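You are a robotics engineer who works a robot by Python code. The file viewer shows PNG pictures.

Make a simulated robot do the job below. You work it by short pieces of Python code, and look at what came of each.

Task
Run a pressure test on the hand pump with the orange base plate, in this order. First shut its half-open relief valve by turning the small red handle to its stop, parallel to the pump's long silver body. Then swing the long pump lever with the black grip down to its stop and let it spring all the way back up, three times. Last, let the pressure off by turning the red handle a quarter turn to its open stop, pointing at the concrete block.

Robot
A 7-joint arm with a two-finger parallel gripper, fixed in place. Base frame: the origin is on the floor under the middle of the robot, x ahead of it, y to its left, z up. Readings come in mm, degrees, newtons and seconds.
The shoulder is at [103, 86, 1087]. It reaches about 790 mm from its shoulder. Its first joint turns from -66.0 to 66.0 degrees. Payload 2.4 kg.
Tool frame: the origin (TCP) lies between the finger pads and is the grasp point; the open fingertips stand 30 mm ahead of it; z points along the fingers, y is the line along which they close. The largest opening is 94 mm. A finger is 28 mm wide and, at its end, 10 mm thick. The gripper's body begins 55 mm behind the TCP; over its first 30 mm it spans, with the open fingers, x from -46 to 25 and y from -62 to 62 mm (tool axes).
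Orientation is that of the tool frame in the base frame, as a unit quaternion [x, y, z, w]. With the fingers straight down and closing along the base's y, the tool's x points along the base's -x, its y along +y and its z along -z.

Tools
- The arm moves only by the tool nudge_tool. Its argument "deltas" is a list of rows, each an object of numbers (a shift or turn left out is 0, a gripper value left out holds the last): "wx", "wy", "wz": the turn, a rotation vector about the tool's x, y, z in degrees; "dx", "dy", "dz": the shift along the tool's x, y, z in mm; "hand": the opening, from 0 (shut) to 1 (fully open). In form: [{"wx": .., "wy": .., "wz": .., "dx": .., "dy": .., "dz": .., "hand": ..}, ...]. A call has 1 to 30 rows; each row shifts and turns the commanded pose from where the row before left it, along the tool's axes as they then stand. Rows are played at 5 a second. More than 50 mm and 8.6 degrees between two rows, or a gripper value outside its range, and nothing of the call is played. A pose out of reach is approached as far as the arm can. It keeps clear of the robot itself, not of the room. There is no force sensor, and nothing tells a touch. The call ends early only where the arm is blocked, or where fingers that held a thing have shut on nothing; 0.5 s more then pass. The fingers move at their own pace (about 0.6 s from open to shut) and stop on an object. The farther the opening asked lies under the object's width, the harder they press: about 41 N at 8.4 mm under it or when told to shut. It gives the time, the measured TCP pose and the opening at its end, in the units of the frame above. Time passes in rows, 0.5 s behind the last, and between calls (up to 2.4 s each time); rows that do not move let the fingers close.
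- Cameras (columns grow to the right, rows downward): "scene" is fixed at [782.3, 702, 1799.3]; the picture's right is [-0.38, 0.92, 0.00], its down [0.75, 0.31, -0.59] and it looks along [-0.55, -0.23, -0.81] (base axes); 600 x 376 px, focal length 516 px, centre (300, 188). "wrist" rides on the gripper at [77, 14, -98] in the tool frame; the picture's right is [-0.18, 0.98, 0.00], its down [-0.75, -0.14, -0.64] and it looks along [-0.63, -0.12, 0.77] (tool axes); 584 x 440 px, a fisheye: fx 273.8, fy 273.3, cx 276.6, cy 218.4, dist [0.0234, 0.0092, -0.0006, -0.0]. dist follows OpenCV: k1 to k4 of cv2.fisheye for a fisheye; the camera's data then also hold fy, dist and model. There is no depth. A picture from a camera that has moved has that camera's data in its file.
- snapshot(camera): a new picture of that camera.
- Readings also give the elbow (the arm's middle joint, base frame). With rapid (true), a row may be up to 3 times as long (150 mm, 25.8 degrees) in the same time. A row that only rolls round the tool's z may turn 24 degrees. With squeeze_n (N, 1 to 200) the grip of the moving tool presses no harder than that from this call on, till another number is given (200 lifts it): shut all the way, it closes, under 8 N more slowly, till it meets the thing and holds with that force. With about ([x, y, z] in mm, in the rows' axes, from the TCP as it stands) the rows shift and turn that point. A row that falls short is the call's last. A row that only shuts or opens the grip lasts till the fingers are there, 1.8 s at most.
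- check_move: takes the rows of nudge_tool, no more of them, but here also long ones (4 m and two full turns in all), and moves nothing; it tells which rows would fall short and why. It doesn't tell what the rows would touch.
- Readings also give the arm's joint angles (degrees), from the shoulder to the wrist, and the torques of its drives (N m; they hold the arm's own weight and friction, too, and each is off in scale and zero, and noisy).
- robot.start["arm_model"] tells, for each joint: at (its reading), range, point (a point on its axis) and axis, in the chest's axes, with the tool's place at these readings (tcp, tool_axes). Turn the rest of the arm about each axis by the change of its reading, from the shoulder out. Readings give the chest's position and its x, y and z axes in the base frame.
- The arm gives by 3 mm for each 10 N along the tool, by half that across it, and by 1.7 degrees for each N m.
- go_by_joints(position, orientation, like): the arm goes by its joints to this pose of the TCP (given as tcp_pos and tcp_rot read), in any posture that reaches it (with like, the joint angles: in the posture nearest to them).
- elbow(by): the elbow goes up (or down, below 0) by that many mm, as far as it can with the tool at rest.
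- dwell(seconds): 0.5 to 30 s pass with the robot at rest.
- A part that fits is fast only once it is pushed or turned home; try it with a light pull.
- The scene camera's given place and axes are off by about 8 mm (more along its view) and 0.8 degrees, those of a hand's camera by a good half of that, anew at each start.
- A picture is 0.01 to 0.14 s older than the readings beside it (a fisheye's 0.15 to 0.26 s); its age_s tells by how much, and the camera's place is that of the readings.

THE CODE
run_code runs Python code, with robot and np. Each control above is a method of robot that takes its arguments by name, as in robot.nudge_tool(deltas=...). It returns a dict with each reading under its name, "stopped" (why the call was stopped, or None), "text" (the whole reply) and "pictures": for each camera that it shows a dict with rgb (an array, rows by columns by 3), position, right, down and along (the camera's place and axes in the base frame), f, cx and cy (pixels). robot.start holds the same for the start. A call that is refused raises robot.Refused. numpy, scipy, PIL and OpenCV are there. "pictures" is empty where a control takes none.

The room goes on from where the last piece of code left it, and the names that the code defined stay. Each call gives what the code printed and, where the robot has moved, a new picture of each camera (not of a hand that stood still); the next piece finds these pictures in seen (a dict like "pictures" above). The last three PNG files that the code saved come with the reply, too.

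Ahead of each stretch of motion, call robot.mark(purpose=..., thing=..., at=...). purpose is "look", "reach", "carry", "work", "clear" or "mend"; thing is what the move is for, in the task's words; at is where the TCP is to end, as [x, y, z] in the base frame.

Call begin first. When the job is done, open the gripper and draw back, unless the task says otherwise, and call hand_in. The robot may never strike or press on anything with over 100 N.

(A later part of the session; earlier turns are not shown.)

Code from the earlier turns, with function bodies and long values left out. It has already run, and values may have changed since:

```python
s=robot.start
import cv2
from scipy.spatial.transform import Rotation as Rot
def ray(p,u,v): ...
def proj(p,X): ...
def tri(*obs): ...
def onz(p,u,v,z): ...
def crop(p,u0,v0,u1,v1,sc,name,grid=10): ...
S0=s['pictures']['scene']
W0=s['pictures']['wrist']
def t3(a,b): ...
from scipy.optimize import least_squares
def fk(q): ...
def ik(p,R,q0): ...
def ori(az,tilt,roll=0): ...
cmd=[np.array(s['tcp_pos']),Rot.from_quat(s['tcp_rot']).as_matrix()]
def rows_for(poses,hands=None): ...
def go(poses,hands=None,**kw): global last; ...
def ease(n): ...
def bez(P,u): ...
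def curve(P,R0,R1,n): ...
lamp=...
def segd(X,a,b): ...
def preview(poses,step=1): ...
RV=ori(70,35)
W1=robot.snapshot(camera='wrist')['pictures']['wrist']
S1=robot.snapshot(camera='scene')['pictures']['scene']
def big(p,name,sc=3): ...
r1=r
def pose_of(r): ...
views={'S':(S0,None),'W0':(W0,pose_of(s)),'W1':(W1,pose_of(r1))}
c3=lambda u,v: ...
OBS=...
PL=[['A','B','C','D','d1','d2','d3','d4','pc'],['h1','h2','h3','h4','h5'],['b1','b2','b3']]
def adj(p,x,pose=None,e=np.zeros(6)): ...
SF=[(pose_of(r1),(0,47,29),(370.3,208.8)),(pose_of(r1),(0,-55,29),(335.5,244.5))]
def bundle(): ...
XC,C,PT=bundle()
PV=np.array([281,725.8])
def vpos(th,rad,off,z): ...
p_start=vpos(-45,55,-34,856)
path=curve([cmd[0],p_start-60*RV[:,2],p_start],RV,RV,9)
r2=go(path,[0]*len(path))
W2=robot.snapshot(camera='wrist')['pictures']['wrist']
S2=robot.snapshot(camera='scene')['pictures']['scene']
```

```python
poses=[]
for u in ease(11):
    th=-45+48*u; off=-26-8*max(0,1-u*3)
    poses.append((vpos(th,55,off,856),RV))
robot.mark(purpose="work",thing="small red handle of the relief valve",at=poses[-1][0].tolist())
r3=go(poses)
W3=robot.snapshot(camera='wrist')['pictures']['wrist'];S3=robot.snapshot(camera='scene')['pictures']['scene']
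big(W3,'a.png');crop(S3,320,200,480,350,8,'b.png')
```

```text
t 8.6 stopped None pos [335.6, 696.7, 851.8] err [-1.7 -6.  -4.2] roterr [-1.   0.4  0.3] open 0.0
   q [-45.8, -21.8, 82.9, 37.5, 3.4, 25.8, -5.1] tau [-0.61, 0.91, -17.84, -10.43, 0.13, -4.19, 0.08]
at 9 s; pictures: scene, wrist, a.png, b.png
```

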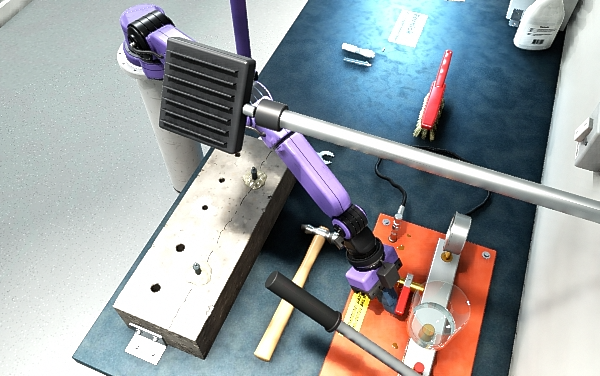

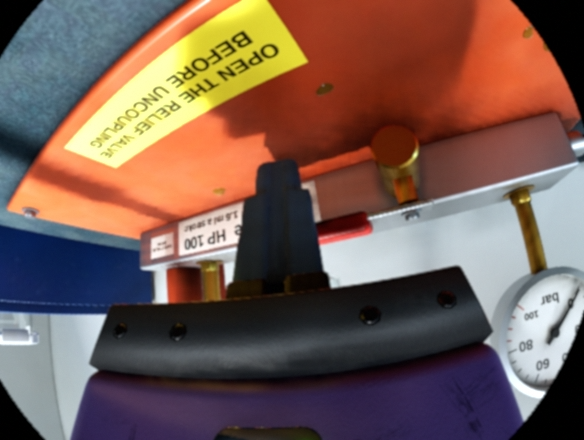

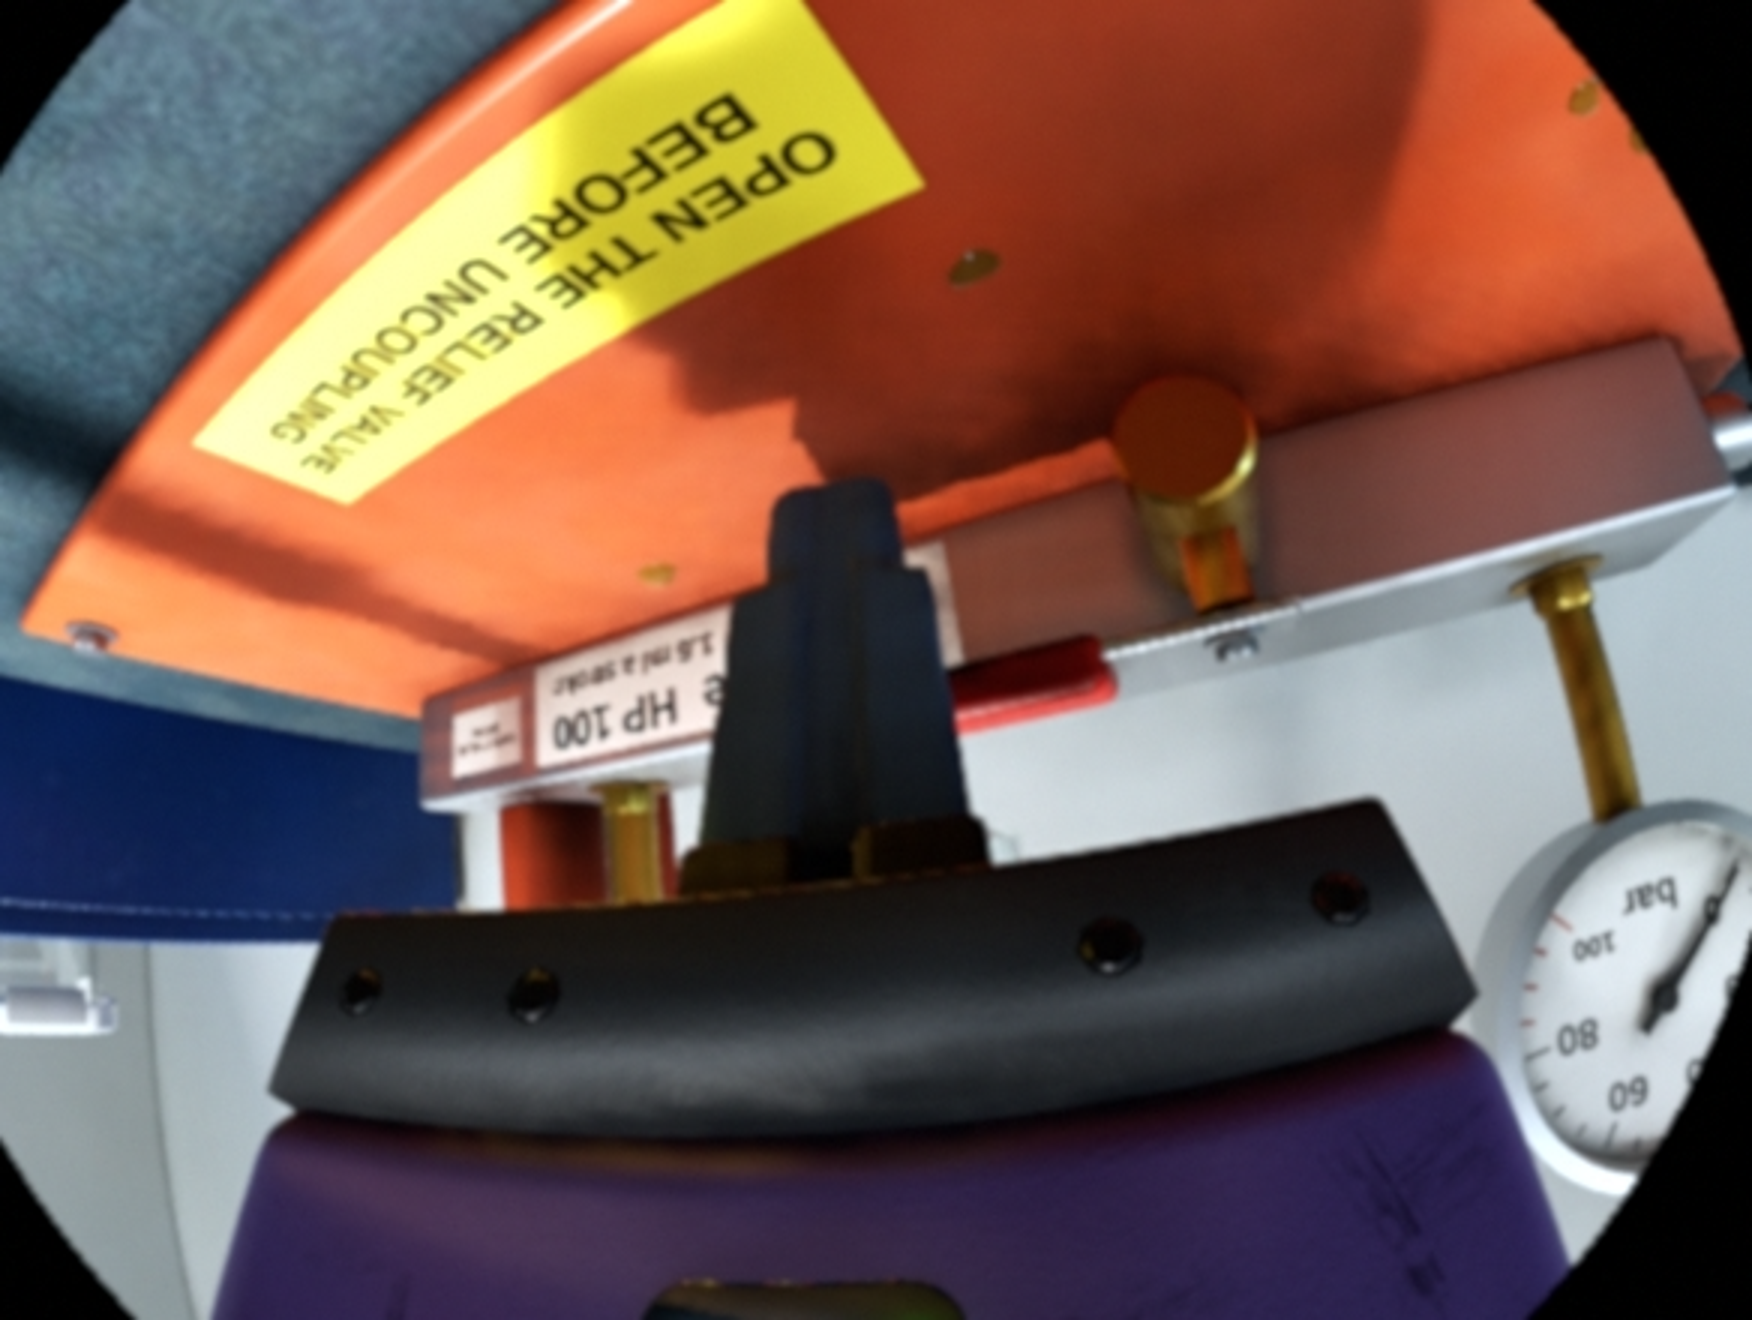

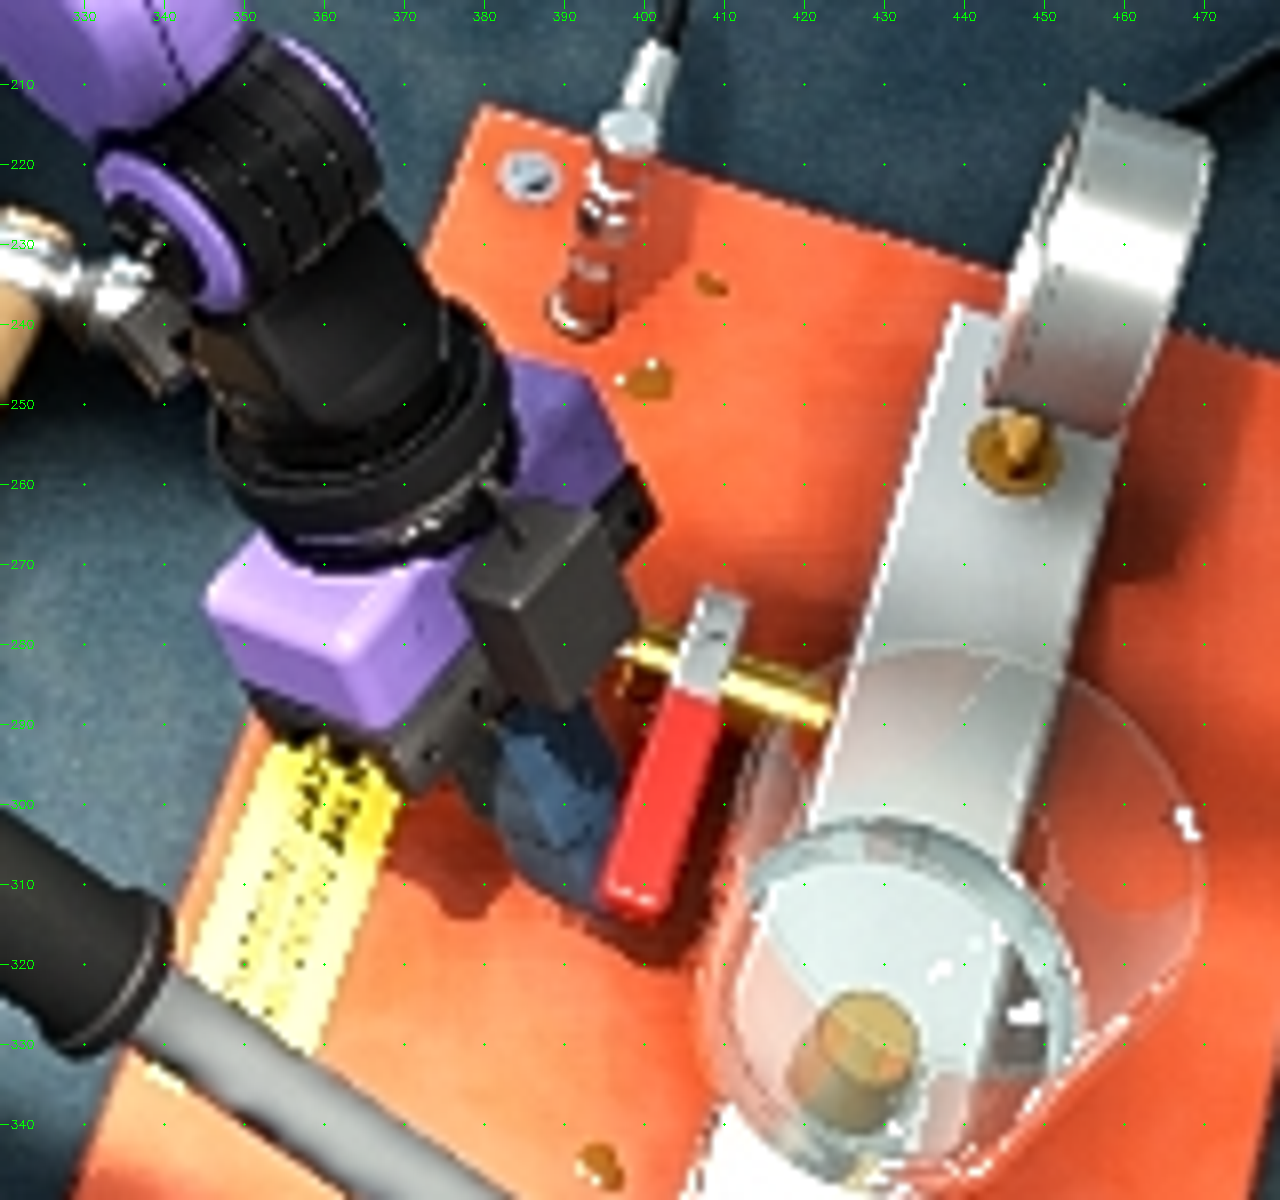

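```python
views['W2']=(W2,pose_of(r2));views['W3']=(W3,pose_of(r3))
for n,uv in dict(A=(661,290),B=(787,396),C=(385,589),D=(263,553),d1=(1418,281),d2=(1332,275),d3=(631,629),b3=(159,680),pc=(98,668),piv=(1046,705),gb=(1380,632)).items():OBS[n]['W2']=c3(*uv)
for n,uv in dict(B=(926,185),C=(350,505),D=(191,443),d2=(1583,98),d3=(657,573),b3=(92,638),pc=(20,629),piv=(1235,647),gb=(1557,573)).items():OBS[n]['W3']=c3(*uv)
OBS['d5']=dict(W1=(268.3,93.3),W2=c3(836,435),W3=c3(974,268));PL[0].append('d5')
OBS['body1']=dict(W2=c3(441,808),W3=c3(422,805),W0=(462.3,151.5))
OBS['body0']=dict(W2=c3(1536,566),W3=c3(1736,490),S=(438.7,237.5))
OBS['gend']=dict(S=(270.8,278.8),W1=(45.5,431))
XC,C,PT=bundle()
for n in ['A','pc','piv','htip','knob','gb','body0','body1','gend','h5']:print(n,PT[n],[np.round(proj(C[v],PT[n])-uv,1).tolist() for v,uv in OBS[n].items()])
print('lever pin',tri((C['W0'],507.5,150),(C['W1'],225.8,253)))
def hangle(S):
    a=S['rgb'].astype(float);R_,G,B=a[...,0],a[...,1],a[...,2]
    m=(R_>190)&(G<105)&(G-B<14)&(R_-G>130);m[:262]=0;m[322:]=0;m[:,:355]=0;m[:,414:]=0
    n,l,st,_=cv2.connectedComponentsWithStats(m.astype(np.uint8));k=1+np.argmax(st[1:,4]);vs,us=np.nonzero(l==k)
    P=np.array([onz(C['S'],u,v,PT['htip'][2]) for u,v in zip(us,vs)])[:,:2];c=P.mean(0);d=np.linalg.svd(P-c,full_matrices=False)[2][0]
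    e=c-PT['piv'][:2];d*=np.sign(d@e)
    return len(P),c,np.degrees(np.arctan2(d[1],d[0])),np.degrees(np.arctan2(e[1],e[0])),np.ptp((P-c)@[-d[1],d[0]])
print(hangle(S0),hangle(S3),sep='\n');d=PT['body1']-PT['body0'];print('body dir',np.degrees(np.arctan2(d[1],d[0])))
def onx(p,u,v,x):
    o,d=ray(p,u,v);return o+d*(x-o[0])/d[0]
for x in (499,502,505):
    print(x,[onx(C['S'],u,v,x) for u,v in [(270.8,278.8),(333.5,321.5),(360,338.7),(409,372)]],[onx(C['W1'],u,v,x) for u,v in [(45.5,431),(200,271.5)]],[onx(C['W0'],u,v,x) for u,v in [(460,218),(486,180)]])
print('cup neck',tri((C['S'],426,335),(C['W1'],261,177)))
print('cup top',tri((C['S'],441,307),(C['W1'],270.5,271)))
crop(W0,465,125,525,195,14,'a.png',5);crop(W1,175,200,245,305,11,'b.png',5)
```

```text
rms 0.6191571754478297 x [-6.22, -3.98, -11.8, 0.09, -0.5, -0.2, -2.15, -2.94, 4.63, -0.3, 0.08, -0.17, 12.96, 24.41, 0.1, 0.34, 0.19, 0.19, -0.02, 0.06, -0.22, -0.5, 0.17, -0.05, -0.02, -0.03, -0.26, 0.99, -1.21, 0.01, 0.06, 0.01, 0.24, -0.2, 0.45, 0.01, -0.07, -0.02]
A [300.5 629.6 810.4] [[0.2, 0.4], [0.6, -0.0], [-0.1, 0.1], [-0.0, -0.2]]
pc [558.9 622.5 809.9] [[0.4, -0.7], [-0.1, 0.1], [-0.2, 0.7], [0.0, -0.1]]
piv [280.8 724.  860.4] [[0.1, -0.6], [-0.1, 1.2], [0.1, 0.5], [0.0, 0.5], [-0.1, -1.2]]
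htip [335.9 670.2 861.9] [[-0.6, -0.0], [0.5, 0.6], [0.2, -0.1]]
knob [453.5 782.5 893. ] [[-0.1, 0.1], [-0.2, -0.1], [0.2, 0.1]]
gb [200.  781.7 850.4] [[0.0, -0.2], [-0.1, -0.2], [0.1, -0.5], [-0.1, -0.2], [-0.1, 0.5]]
body0 [162.2 756.9 848.9] [[0.1, -0.3], [-0.0, 0.3], [-0.1, 0.3]]
body1 [529.4 758.5 849.5] [[-0.1, 0.2], [0.2, -0.2], [-0.2, 0.1]]
gend [ 502.4  540.6 1137.5] [[-0.1, -0.0], [0.0, -0.0]]
h5 [502.9 296.4 911.2] [[-0.1, -0.2], [0.2, 0.2]]
lever pin (array([484.8, 832.2, 936.4]), [0.6, 0.6])
(114, array([313. , 693.5]), np.float64(-45.40505844515549), np.float64(-43.56336345024384), np.float64(12.695778788015666))
(197, array([330. , 724.4]), np.float64(1.1011233776441953), np.float64(0.42392395950956063), np.float64(14.978394139868922))
body dir 0.2372765460229467
499 [array([ 499. ,  538.8, 1129.5]), array([ 499. ,  635.3, 1064.7]), array([ 499. ,  678.3, 1038.9]), array([499. , 762.4, 982.7])] [array([ 499. ,  539.9, 1136.1]), array([499. , 782.3, 967.2])] [array([ 499. ,  583. , 1114.3]), array([ 499. ,  704. , 1021.8])]
502 [array([ 502. ,  540.5, 1136.7]), array([ 502. ,  635.9, 1072.5]), array([ 502. ,  678.5, 1047. ]), array([502. , 761.7, 991.4])] [array([ 502. ,  540.5, 1137.3]), array([502. , 785.4, 966.8])] [array([ 502. ,  585.6, 1111.4]), array([ 502. ,  707.8, 1017.9])]
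505 [array([ 505. ,  542.3, 1143.8]), array([ 505. ,  636.6, 1080.4]), array([ 505. ,  678.7, 1055.1]), array([ 505. ,  761. , 1000.1])] [array([ 505. ,  541.1, 1138.6]), array([505. , 788.5, 966.3])] [array([ 505. ,  588.2, 1108.4]), array([ 505. ,  711.6, 1014. ])]
cup neck (array([376.6, 783.9, 850.4]), [0.5, 0.5])
cup top (array([376.6, 783.2, 981. ]), [0.2, 0.2])
at 9 s; pictures: a.png, b.png
```

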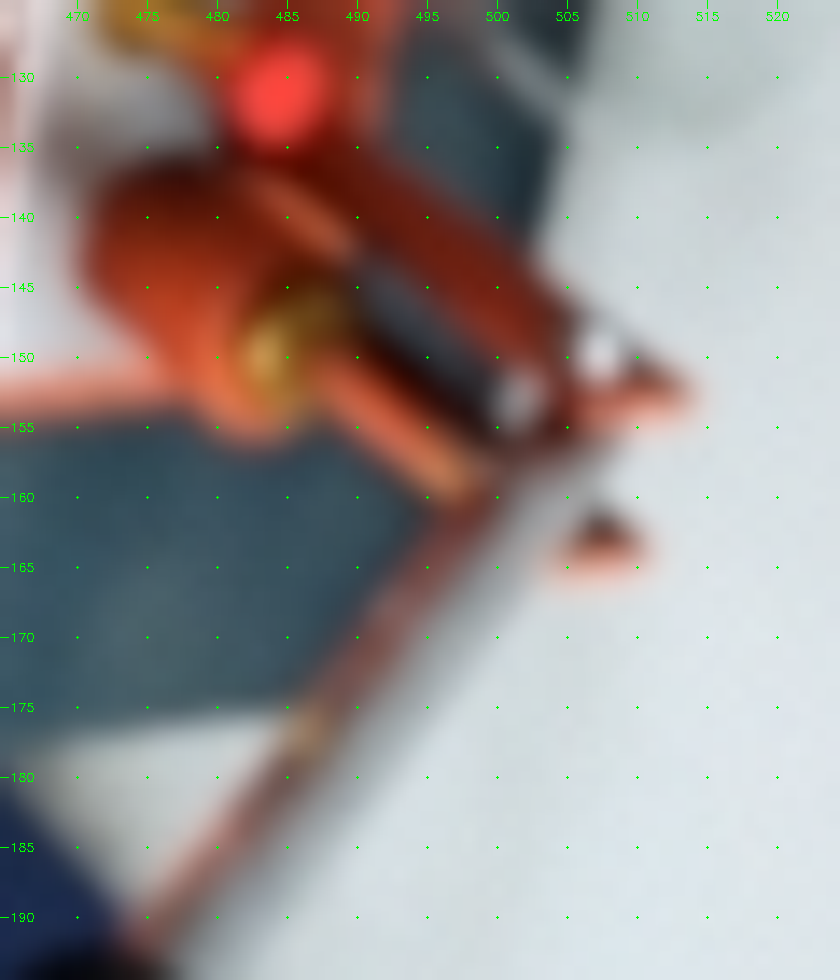

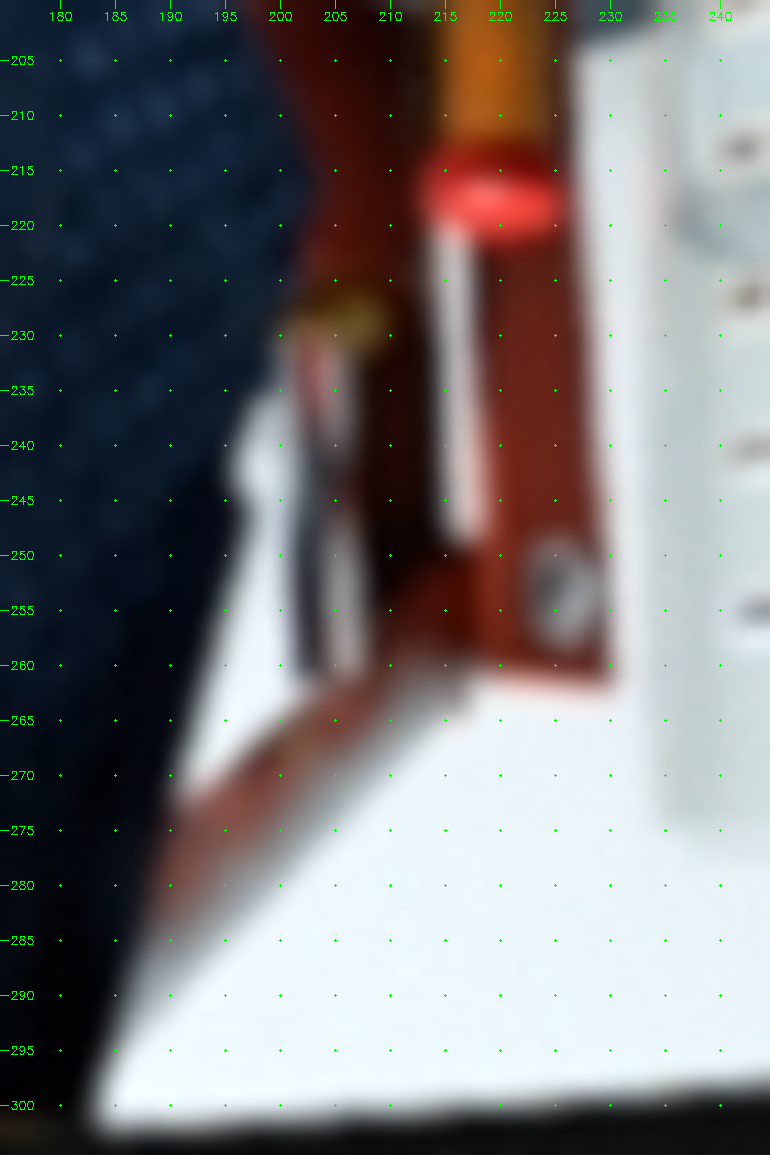

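```python
def box(x,y,z,h=3.):
    g=[np.linspace(a,b,max(2,int((b-a)/h)+1)) for a,b in(x,y,z)];P=np.stack(np.meshgrid(*g),-1).reshape(-1,3)
    m=np.zeros(len(P),bool)
    for i,(a,b) in enumerate((x,y,z)):m|=np.isclose(P[:,i],a)|np.isclose(P[:,i],b)
    return P[m]
FING=np.r_[box((-14,14),(-10,10),(-5,26),1.5),box((-14,14),(-15,15),(-55,-5),1.5)]
BODY=np.r_[box((-25,25),(-54,54),(-105,-55)),box((-46,-25),(-18,18),(-90,-55)),box((-17,17),(-20,20),(-55,-46)),box((-40,40),(-40,40),(-235,-105),6)]
CAM=box((45,102),(-10,38),(-128,-78),4)
LP=np.array([501.5,832,936.]);A0=34.7
ld=lambda a:np.array([0,-np.cos(np.radians(a)),np.sin(np.radians(a))]);ln=lambda a:np.array([0,np.sin(np.radians(a)),np.cos(np.radians(a))])
def dlever(X,a):
    v=X-LP;t=v@ld(a);rr=np.linalg.norm(v-t[:,None]*ld(a),axis=1)-np.where(t>232,12.5,8);e=np.maximum(t-354,0)
    return np.where(e>0,np.hypot(np.maximum(rr,0),e),rr)
def dbox(X,lo,hi):return np.linalg.norm(np.maximum(np.maximum(np.array(lo)-X,X-np.array(hi)),0),axis=1)
def dcup(X):
    rr=np.hypot(X[:,0]-376.6,X[:,1]-783.5)-np.interp(X[:,2],[865,981],[38,49]);e=np.maximum(np.maximum(865-X[:,2],X[:,2]-981),0)
    return np.where(e>0,np.hypot(np.maximum(rr,0),e),rr)
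def lori(a):return ori(40,np.interp(a,[-15,0,A0],[56,62,72]))
def lpose(a,gap=0,rad=312,dx=-1):
    R=lori(a);b=LP+rad*ld(a)+[dx,0,0];lo,hi=10,70
    for _ in range(16):
        m=(lo+hi)/2
        if dlever(b+m*ln(a)+FING@R.T,a).min()>0:hi=m
        else:lo=m
    return b+(hi+gap)*ln(a),R
for a in (A0,20,10,0,-5,-10):
    p,R=lpose(a);d=dlever(p+FING@R.T,a);c=FING[d.argmin()]
    print(a,p,'contact',c,'rad %.0f'%((p+R@c-LP)@ld(a)),'body-lever %.0f cam-lever %.0f'%(dlever(p+BODY@R.T,a).min(),dlever(p+CAM@R.T,a).min()),'block %.0f'%dbox(p+np.r_[BODY,CAM]@R.T,(100,240,800),(562,413,912)).min())
ptop,Rtop=lpose(A0,10)
path=curve([cmd[0],cmd[0]+[-15,-75,40],(350,545,1175),ptop+[-60,-10,22],ptop],cmd[1],Rtop,16)
preview(path)
for p,R in path:
    X=p+np.r_[FING,BODY,CAM]@R.T;print('lever %.0f cup %.0f handle %.0f'%(dlever(X,A0).min(),dcup(X).min(),dbox(X,(272,717,854),(359,732,863)).min()),end=' | ')
print(robot.check_move(deltas=rows_for(path))['text'])
```

```text
34.7 [ 500.5  593.9 1140.2] contact [ 14.  -15.   -9.5] rad 323 body-lever 13 cam-lever 53 block 186
20 [ 500.5  548.7 1069.9] contact [ 14. -15.  -5.] rad 325 body-lever 17 cam-lever 53 block 109
10 [ 500.5  530.1 1020.7] contact [14.  10.  24.4] rad 290 body-lever 25 cam-lever 56 block 61
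0 [500.5 520.  972. ] contact [14. 10. 26.] rad 294 body-lever 37 cam-lever 64 block 21
-5 [500.5 517.9 946.9] contact [14. 10. 26.] rad 297 body-lever 44 cam-lever 69 block 3
-10 [500.5 517.8 921.4] contact [14. 10. 26.] rad 300 body-lever 51 cam-lever 74 block 0
0 [336.7 699.8 857.7] e0.0 [-45.5 -22.3  82.   38.7   2.5  24.   -4. ] wr [ 296.8  592.4 1019.1] lamp: fore 245 hand 316
1 [335.4 691.3 864.1] e0.0 [-43.5 -24.8  78.1  46.3   0.2  19.2  -0.9] wr [ 292.2  582.  1023.4] lamp: fore 236 hand 310
2 [334.1 677.4 878.5] e0.0 [-42.9 -25.6  72.   57.3  -5.2  12.7   5.3] wr [ 285.6  565.3 1034.3] lamp: fore 224 hand 298
3 [334.2 659.3 904. ] e0.0 [-51.8 -14.1  63.2  71.9 -13.6   4.6  12.9] wr [ 278.5  543.8 1054.8] lamp: fore 211 hand 277
4 [337.2 639.  941.4] e0.1 [-23.4 -48.7  60.8  69.2 -44.7  10.2  49.4] wr [ 272.9  519.8 1085.8] lamp: fore 199 hand 249
5 [344.5 618.9 987.7] e0.0 [-12.8 -60.5  55.5  70.9 -52.5  13.2  59. ] wr [ 270.3  496.2 1124.2] lamp: fore 187 hand 216
6 [ 356.9  601.9 1037.1] e0.0 [ -7.  -66.2  49.9  72.6 -56.3  15.8  63.4] wr [ 272.2  476.3 1164.6] lamp: fore 174 hand 185
7 [ 374.3  590.1 1082.5] e0.0 [ -4.1 -68.2  45.6  72.7 -58.2  18.   65.4] wr [ 278.9  462.6 1200.1] lamp: fore 158 hand 157
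8 [ 395.6  584.3 1118.2] e0.0 [ -2.7 -68.2  43.6  70.7 -59.9  19.8  66.9] wr [ 289.7  455.9 1225.5] lamp: fore 134 hand 130
9 [ 418.9  583.8 1141.5] e0.0 [ -1.8 -67.6  44.1  66.9 -62.4  21.1  69.2] wr [ 303.4  455.5 1238.4] lamp: fore 116 hand 109
10 [ 442.   586.8 1153.1] e0.0 [ -1.  -67.1  46.5  62.  -65.8  22.   72.5] wr [ 317.8  459.5 1240.2] lamp: fore 104 hand 95
11 [ 462.5  591.2 1156.1] e0.0 [ -0.3 -66.7  49.9  56.8 -69.4  22.8  76.1] wr [ 331.2  465.4 1234.5] lamp: fore 95 hand 89
12 [ 479.2  595.1 1154.5] e0.0 [  0.3 -66.5  53.4  52.  -72.6  23.5  79.4] wr [ 342.2  471.1 1225.6] lamp: fore 92 hand 88
13 [ 491.1  597.8 1151.6] e0.0 [  0.7 -66.3  56.2  48.3 -75.   24.   81.9] wr [ 350.1  475.3 1217.2] lamp: fore 92 hand 91
14 [ 498.2  599.2 1149.3] e0.0 [  0.9 -66.2  58.   46.  -76.5  24.4  83.5] wr [ 354.7  477.8 1211.5] lamp: fore 94 hand 93
15 [ 500.5  599.6 1148.4] e0.0 [  0.9 -66.1  58.6  45.3 -77.   24.6  84. ] wr [ 356.2  478.6 1209.6] lamp: fore 94 hand 94
max step 53.691302220951705 4.613961349528553
lever 147 cup 35 handle 0 | lever 151 cup 39 handle 0 | lever 153 cup 49 handle 11 | lever 150 cup 62 handle 41 | lever 138 cup 76 handle 83 | lever 123 cup 89 handle 129 | lever 106 cup 115 handle 178 | lever 89 cup 149 handle 223 | lever 69 cup 174 handle 260 | lever 52 cup 194 handle 285 | lever 33 cup 205 handle 299 | lever 21 cup 211 handle 290 | lever 17 cup 214 handle 280 | lever 13 cup 205 handle 273 | lever 11 cup 200 handle 268 | lever 10 cup 198 handle 266 | every row is in reach
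at 9 s; pictures: scene, wrist
```

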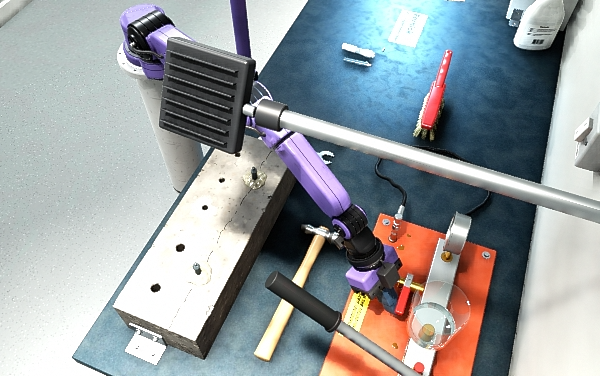

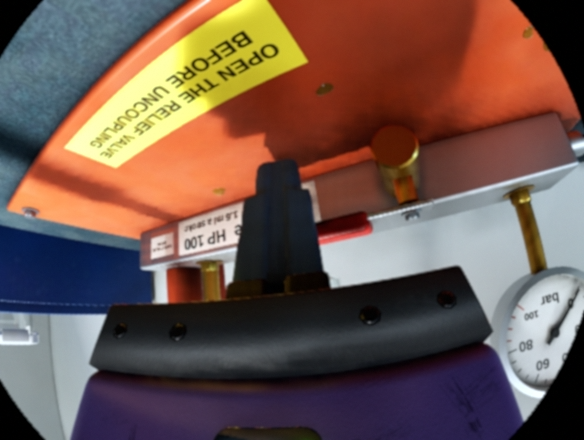

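```python
def lpose2(a,R,rad,dx,gap=0):
    b=LP+rad*ld(a)+[dx,0,0];lo,hi=10,70
    for _ in range(14):
        m=(lo+hi)/2
        if dlever(b+m*ln(a)+FING@R.T,a).min()>0:hi=m
        else:lo=m
    return b+(hi+gap)*ln(a),R
for t in (62,68,74):
  for dx in (8,16):
    print('tilt',t,'dx',dx)
    for a in (A0,20,8,0,-6):
        p,R=lpose2(a,ori(np.interp(a,[0,A0],[46,50]),t),312,dx);d=dlever(p+FING@R.T,a);c=FING[d.argmin()]
        print('  ',a,p,'contact',c,'rad %.0f'%((p+R@c-LP)@ld(a)),'body-lever %.0f'%(dlever(p+BODY@R.T,a).min()),'block %.0f'%dbox(p+np.r_[BODY,CAM]@R.T,(100,240,800),(562,413,912)).min(),'lamp %.0f'%segd(lamp,p-260*R[:,2],p))
print([onz(C['S'],*c3(u,v),911) for u,v in [(587,1022),(886,456),(340,918)]])
print(tri((C['S'],*c3(588,793)),(C['W0'],*c3(938,470))))
```

```text
tilt 62 dx 8
   34.7 [ 509.5  593.1 1139.1] contact [ 14.  -15.  -26.2] rad 339 body-lever 2 block 193 lamp 50
   20 [ 509.5  547.6 1066.9] contact [14.  10.  13.6] rad 296 body-lever 9 block 109 lamp 111
   8 [ 509.5  527.1 1008.2] contact [14.  10.  16.7] rad 297 body-lever 20 block 48 lamp 166
   0 [509.5 520.  967. ] contact [14.  10.  18.2] rad 298 body-lever 28 block 11 lamp 206
   -6 [509.5 518.3 935.6] contact [14.  10.  19.8] rad 300 body-lever 33 block 0 lamp 236
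tilt 62 dx 16
   34.7 [ 517.5  593.1 1139.1] contact [ 14.  -15.  -41.4] rad 351 body-lever -1 block 193 lamp 45
   20 [ 517.5  546.6 1064.1] contact [14.  10.  -0.3] rad 306 body-lever 4 block 106 lamp 110
   8 [ 517.5  526.4 1003.3] contact [14.  10.   4.3] rad 305 body-lever 13 block 43 lamp 168
   0 [517.5 520.  960.9] contact [14.  10.   5.8] rad 306 body-lever 20 block 6 lamp 209
   -6 [517.5 519.1 928.6] contact [14.  10.   5.8] rad 308 body-lever 25 block 0 lamp 240
tilt 68 dx 8
   34.7 [ 509.5  594.7 1141.3] contact [ 14.  -15.  -30.8] rad 340 body-lever 0 block 187 lamp 70
   20 [ 509.5  548.  1067.8] contact [ 14.  -15.  -21.7] rad 337 body-lever 6 block 101 lamp 135
   8 [ 509.5  526.8 1006.5] contact [14.  10.  12.1] rad 299 body-lever 14 block 38 lamp 193
   0 [509.5 520.  965.1] contact [14.  10.  13.6] rad 300 body-lever 21 block 0 lamp 233
   -6 [509.5 518.5 933.6] contact [14.  10.  15.2] rad 301 body-lever 27 block 0 lamp 264
tilt 68 dx 16
   34.7 [ 517.5  595.4 1142.4] contact [ 14.  -15.  -44.4] rad 351 body-lever -3 block 189 lamp 65
   20 [ 517.5  547.4 1066.4] contact [ 14.  -15.  -35.3] rad 348 body-lever 2 block 100 lamp 133
   8 [ 517.5  526.4 1003. ] contact [14.  10.  -0.3] rad 307 body-lever 8 block 35 lamp 194
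   0 [517.5 520.  960.4] contact [14.  10.   1.2] rad 308 body-lever 15 block 0 lamp 235
   -6 [517.5 519.1 928.1] contact [14.  10.   2.8] rad 308 body-lever 20 block 0 lamp 267
tilt 74 dx 8
   34.7 [ 509.5  596.3 1143.7] contact [ 14.  -15.  -33.8] rad 340 body-lever -3 block 180 lamp 89
   20 [ 509.5  548.8 1070.1] contact [ 14.  -15.  -26.2] rad 340 body-lever 3 block 95 lamp 159
   8 [ 509.5  526.7 1005.4] contact [14.  10.   7.4] rad 301 body-lever 9 block 27 lamp 221
   0 [509.5 520.  963.8] contact [14.  10.  10.5] rad 301 body-lever 16 block 0 lamp 261
   -6 [509.5 518.7 932.1] contact [14.  10.  12.1] rad 301 body-lever 21 block 0 lamp 292
tilt 74 dx 16
   34.7 [ 517.5  597.8 1145.8] contact [ 14.  -15.  -45.9] rad 350 body-lever -5 block 182 lamp 84
   20 [ 517.5  548.7 1070. ] contact [ 14.  -15.  -38.3] rad 349 body-lever -1 block 95 lamp 156
   8 [ 517.5  526.4 1003.3] contact [14. 12. -5.] rad 308 body-lever 4 block 25 lamp 220
   0 [517.5 520.  960.6] contact [14.  13.5 -5. ] rad 309 body-lever 10 block 0 lamp 262
   -6 [517.5 519.1 928.2] contact [14. 15. -5.] rad 309 body-lever 15 block 0 lamp 293
[array([562.2, 413.1, 911. ]), array([107.8, 409.6, 911. ]), array([562.7, 245.2, 911. ])]
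(array([445.6, 355.9, 943.9]), [0.6, 0.6])
at 9 s; pictures: none, as the robot has not moved
```

```python
def lori(a):return ori(np.interp(a,[-15,0,A0,50],[45,45,49,49]),np.interp(a,[-15,0,A0,50],[62,67,72,72]),40)
CT=np.array([14,-15,-8.]);RAD=323
def lpose(a):
    R=lori(a);N=np.cross(R[:,2],ld(a));N/=np.linalg.norm(N);N*=np.sign(N[2])
    return LP+RAD*ld(a)+12.5*N-R@CT,R
for a in (A0+2,A0,28,20,10,0,-5,-10):
    p,R=lpose(a);d=dlever(p+FING@R.T,a);c=FING[d.argmin()]
    print(a,p,'contact',c,'d %.1f'%d.min(),'body-lever %.0f cam-lever %.0f'%(dlever(p+BODY@R.T,a).min(),dlever(p+CAM@R.T,a).min()),'block %.0f %.0f'%tuple(dbox(p+X@R.T,(100,240,800),(562,413,912)).min() for X in (BODY,CAM)),'lamp %.0f'%segd(lamp,p-260*R[:,2],p),ik(p,R,np.array([-50,0,60,50,0,0,40.]))[0])
ptop,Rtop=lpose(A0+2)
def curve2(P,o0,o1,n):
    uu=np.linspace(0,1,400);B=np.array([bez(P,u) for u in uu]);L=np.r_[0,np.cumsum(np.linalg.norm(np.diff(B,axis=0),axis=1))];L/=L[-1]
    azp=lambda p:np.degrees(np.arctan2(p[1]-98,p[0]-91));out=[]
    for e in ease(n):
        p=bez(P,np.interp(e,L,uu));az=azp(p)+(1-e)*(o0[0]-azp(P[0]))+e*(o1[0]-azp(P[-1]))
        out.append((p,ori(az,o0[1]+e*(o1[1]-o0[1]),o0[2]+e*(o1[2]-o0[2]))))
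    return out
path=curve2([cmd[0],cmd[0]+[-15,-75,40],(350,545,1150),ptop+[-55,-10,20],ptop],(70,35,0),(49,72,40),16)
preview(path)
for p,R in path:
    X=p+np.r_[FING,BODY,CAM]@R.T;print('lever %.0f cup %.0f handle %.0f'%(dlever(X,A0).min(),dcup(X).min(),dbox(X,(272,717,854),(359,732,863)).min()),end=' | ')
print(robot.check_move(deltas=rows_for(path))['text'])
```

```text
36.7 [ 505.3  592.3 1155.6] contact [ 14. -15.  -8.] d 0.0 body-lever 8 cam-lever 57 block 236 229 lamp 75 [-51.4   2.2  40.3  78.8   1.  -11.1  39. ]
34.7 [ 505.7  585.5 1146.8] contact [ 14. -15.  -8.] d 0.0 body-lever 8 cam-lever 57 block 225 218 lamp 82 [-49.9   0.9  40.1  81.2   0.2 -13.3  39.8]
28 [ 508.2  564.9 1115.3] contact [ 14. -15.  -8.] d 0.0 body-lever 9 cam-lever 55 block 189 183 lamp 107 [-48.2   0.3  40.6  87.1  -1.  -18.7  40.8]
20 [ 511.2  545.1 1074.5] contact [ 14. -15.  -8.] d 0.0 body-lever 10 cam-lever 53 block 145 141 lamp 138 [-47.4   0.9  43.1  91.8  -1.8 -24.8  41.4]
10 [ 514.5  528.4 1019.6] contact [ 14. -15.  -8.] d 0.0 body-lever 13 cam-lever 52 block 91 89 lamp 182 [-47.3   2.2  48.8  94.2  -1.8 -31.5  41.2]
0 [517.  521.6 962.3] contact [ 14. -15.  -8.] d 0.0 body-lever 15 cam-lever 52 block 40 48 lamp 230 [-47.8   3.3  56.7  92.5  -0.7 -36.2  40.4]
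-5 [518.3 522.3 933.1] contact [ 14. -15.  -8.] d 0.0 body-lever 16 cam-lever 52 block 18 40 lamp 251 [-47.8   3.2  61.   89.7  -0.7 -36.1  40.4]
-10 [519.4 525.5 903.9] contact [ 14. -15.  -8.] d 0.0 body-lever 18 cam-lever 53 block 5 36 lamp 272 [-47.9   3.2  65.6  85.9  -0.5 -35.2  40.2]
0 [336.6 699.2 858. ] e0.0 [-45.2 -22.6  81.8  39.    3.   23.8  -4.1] wr [ 297.2  591.6 1019.5] lamp: fore 245 hand 315
1 [335.2 689.6 865.3] e0.0 [-42.5 -25.7  77.7  46.9   2.5  19.   -2. ] wr [ 294.2  579.4 1024.6] lamp: fore 234 hand 307
2 [334.  675.9 879.3] e0.0 [-40.1 -28.4  72.2  56.7   1.7  13.    1.2] wr [ 290.4  561.7 1035.1] lamp: fore 220 hand 294
3 [334.2 660.  900.6] e0.0 [-39.3 -28.8  65.7  67.2   0.9   6.7   4.8] wr [ 286.7  540.7 1051.3] lamp: fore 206 hand 275
4 [336.5 643.4 928.2] e0.0 [-40.3 -26.9  58.8  77.2   2.1   0.7   6.7] wr [ 283.9  518.4 1072.4] lamp: fore 194 hand 253
5 [341.3 627.1 960.9] e0.0 [-40.  -26.2  52.2  85.2   4.8  -3.8   7.8] wr [ 282.6  496.2 1097.3] lamp: fore 183 hand 230
6 [349.1 612.  997.1] e0.0 [-39.1 -26.3  45.9  91.1   7.5  -6.9   9.4] wr [ 283.2  475.6 1124.6] lamp: fore 172 hand 206
7 [ 360.4  598.8 1034.9] e0.0 [-38.3 -25.9  40.2  95.   10.1  -8.8  11.1] wr [ 286.3  457.9 1152.6] lamp: fore 161 hand 183
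8 [ 375.7  588.5 1072.1] e0.0 [-37.9 -24.7  35.5  96.8  12.9  -9.6  12.5] wr [ 292.8  444.3 1179.6] lamp: fore 152 hand 159
9 [ 395.3  581.7 1106.2] e0.0 [-38.1 -22.7  32.4  96.3  15.7  -9.6  13.6] wr [ 303.3  435.8 1203.4] lamp: fore 135 hand 135
10 [ 419.1  579.2 1134.1] e0.0 [-38.5 -20.1  31.4  93.7  18.3  -9.2  14.5] wr [ 318.2  433.  1221.5] lamp: fore 113 hand 109
11 [ 445.6  580.9 1152.3] e0.0 [-38.9 -17.7  32.6  89.3  20.4  -9.   15.3] wr [ 336.6  435.5 1231. ] lamp: fore 93 hand 88
12 [ 470.6  585.1 1159.7] e0.0 [-38.7 -16.3  35.3  84.5  21.6  -9.3  16.6] wr [ 355.1  440.9 1230.9] lamp: fore 79 hand 76
13 [ 489.8  589.2 1159.4] e0.0 [-38.  -16.   38.3  80.5  22.1 -10.1  18.1] wr [ 369.8  446.1 1225.2] lamp: fore 73 hand 73
14 [ 501.4  591.6 1156.8] e0.0 [-37.3 -16.2  40.4  78.1  22.  -10.8  19.3] wr [ 378.7  449.3 1219.1] lamp: fore 71 hand 74
15 [ 505.3  592.3 1155.6] e0.0 [-37.1 -16.3  41.1  77.3  22.  -11.2  19.7] wr [ 381.7  450.2 1216.7] lamp: fore 71 hand 75
max step 41.5829871626319 6.524741896947668
lever 147 cup 35 handle 0 | lever 149 cup 40 handle 0 | lever 150 cup 50 handle 13 | lever 148 cup 62 handle 39 | lever 144 cup 73 handle 71 | lever 136 cup 83 handle 103 | lever 124 cup 95 handle 140 | lever 110 cup 118 handle 178 | lever 90 cup 142 handle 216 | lever 67 cup 167 handle 252 | lever 46 cup 191 handle 283 | lever 33 cup 209 handle 306 | lever 24 cup 220 handle 303 | lever 18 cup 218 handle 296 | lever 12 cup 212 handle 291 | lever 11 cup 209 handle 289 | every row is in reach
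at 9 s; pictures: scene, wrist
```

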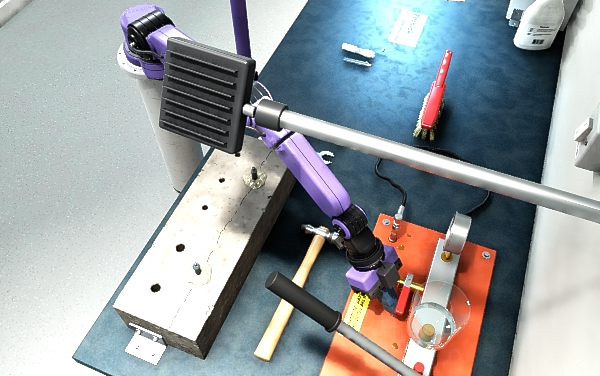

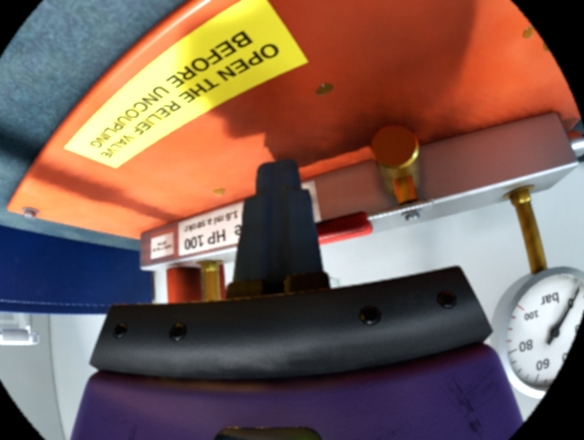

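```python
def ony(p,u,v,y):
    o,d=ray(p,u,v);return o+d*(y-o[1])/d[1]
print(tri((C['S'],246,62),(C['W0'],541,379)),tri((C['S'],255,61),(C['W0'],549,355)),tri((C['S'],271,115),(C['W0'],530.5,310)))
for y in (462,467,472):print(y,ony(C['S'],240,152,y),ony(C['S'],232,155,y),ony(C['S'],244,108,y))
def lori(a):return ori(np.interp(a,[-15,0,A0,50],[46,46,50,50]),np.interp(a,[-15,0,A0,50],[62,67,77,81]),40)
RAD=326
def lpose(a):
    R=lori(a);N=np.cross(R[:,2],ld(a));N/=np.linalg.norm(N);N*=np.sign(N[2])
    return LP+RAD*ld(a)+12.5*N-R@np.array([14,-15,np.interp(a,[0,A0],[-9,-6])]),R
for a in (A0+2,A0,28,20,10,0,-5):
    p,R=lpose(a);d=dlever(p+FING@R.T,a);c=FING[d.argmin()]
    print(a,p,'contact',c,'d %.1f'%d.min(),'body-lever %.0f'%(dlever(p+BODY@R.T,a).min()),'lamp %.0f'%segd(lamp,p-260*R[:,2],p))
ptop,Rtop=lpose(A0+2)
path=curve2([cmd[0],cmd[0]+[-15,-75,40],(350,545,1135),ptop+[-55,-10,16],ptop],(70,35,0),(50,np.interp(A0+2,[A0,50],[77,81]),40),16)
preview(path,2)
print([int(dlever(p+np.r_[FING,BODY,CAM]@R.T,A0).min()) for p,R in path])
```

```text
(array([ 376.9,  468.7, 1396.9]), [1.6, 1.6]) (array([ 361. ,  470.8, 1386.3]), [0.9, 0.9]) (array([ 392.9,  503.6, 1340.4]), [1.2, 1.2])
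462 [ 409.4  462.  1270.4] [ 428.6  462.  1286. ] [ 385.6  462.  1328.6]
467 [ 417.1  467.  1281.4] [ 436.   467.  1296.6] [ 393.9  467.  1338.3]
472 [ 424.9  472.  1292.3] [ 443.3  472.  1307.3] [ 402.2  472.  1348. ]
36.7 [ 501.2  586.9 1158.6] contact [ 14.  -15.   -6.5] d 0.0 body-lever 12 lamp 90
34.7 [ 501.8  580.2 1149.7] contact [ 14.  -15.   -6.5] d 0.0 body-lever 12 lamp 97
28 [ 504.9  560.3 1117.9] contact [ 14.  -15.   -6.5] d 0.0 body-lever 12 lamp 120
20 [ 509.   541.3 1076.5] contact [ 14.  -15.   -6.5] d 0.0 body-lever 12 lamp 148
10 [ 513.7  525.4 1020.6] contact [ 14. -15.  -8.] d 0.0 body-lever 12 lamp 186
0 [517.5 519.4 961.9] contact [ 14.  -15.   -9.5] d 0.0 body-lever 14 lamp 230
-5 [518.8 520.1 932.3] contact [ 14.  -15.   -9.5] d 0.0 body-lever 15 lamp 251
0 [336.6 699.2 858. ] e0.0 [-45.1 -22.6  81.8  39.1   3.1  23.8  -4.2] wr [ 297.2  591.4 1019.3] lamp: fore 245 hand 315
2 [334.  675.8 878.8] e0.0 [-39.8 -28.7  72.2  57.1   2.   12.2   0.9] wr [ 290.1  560.4 1033.5] lamp: fore 221 hand 295
4 [336.5 642.8 926.6] e0.0 [-38.5 -29.1  59.2  77.7   3.8  -1.3   5.2] wr [ 283.2  514.7 1067.9] lamp: fore 195 hand 257
6 [349.1 610.6 994.3] e0.0 [-34.5 -31.9  46.9  91.4   8.2 -10.5   9.2] wr [ 281.9  469.5 1115.9] lamp: fore 173 hand 213
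8 [ 375.4  586.3 1068.4] e0.0 [-31.2 -33.1  37.1  97.4  12.3 -15.2  13.8] wr [ 291.   436.2 1166.1] lamp: fore 154 hand 170
10 [ 417.3  575.9 1130.6] e0.0 [-29.4 -31.6  33.   95.   15.9 -16.6  17.7] wr [ 314.9  423.3 1204.5] lamp: fore 125 hand 122
12 [ 466.6  580.1 1159.6] e0.0 [-28.3 -29.3  36.3  86.7  17.3 -17.6  21.5] wr [ 350.1  429.7 1214.3] lamp: fore 93 hand 90
14 [ 497.3  586.2 1159.6] e0.0 [-27.4 -28.5  41.1  80.4  16.9 -19.3  24.9] wr [ 373.8  437.8 1203.7] lamp: fore 83 hand 89
15 [ 501.2  586.9 1158.6] e0.0 [-27.2 -28.5  41.8  79.6  16.7 -19.6  25.4] wr [ 376.9  438.9 1201.3] lamp: fore 83 hand 91
max step 41.204077134853904 6.723252569635734
[146, 149, 150, 149, 146, 138, 127, 113, 90, 67, 46, 34, 25, 17, 12, 10]
at 9 s; pictures: none, as the robot has not moved
```

```python
robot.mark(purpose="reach",thing="long pump lever with the black grip",at=ptop.tolist())
r4=go(path)
def snaps():return robot.snapshot(camera='wrist')['pictures']['wrist'],robot.snapshot(camera='scene')['pictures']['scene']
W4,S4=snaps()
big(W4,'a.png',2);crop(S4,200,130,480,376,5,'b.png')
print(hangle(S4))
```

```text
t 12.3 stopped None pos [500.9, 588.0, 1158.2] err [-0.3  1.1 -0.4] roterr [ 0. -0.  0.] open 0.0
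   q [-29.3, -25.9, 41.5, 80.3, 14.8, -20.0, 27.3] tau [0.08, 0.17, -10.52, -4.3, 0.03, -0.95, -0.03]
(154, array([327.9, 725.4]), np.float64(2.3333596645473365), np.float64(1.6631361714182227), np.float64(13.118415642983443))
at 12 s; pictures: scene, wrist, a.png, b.png
```

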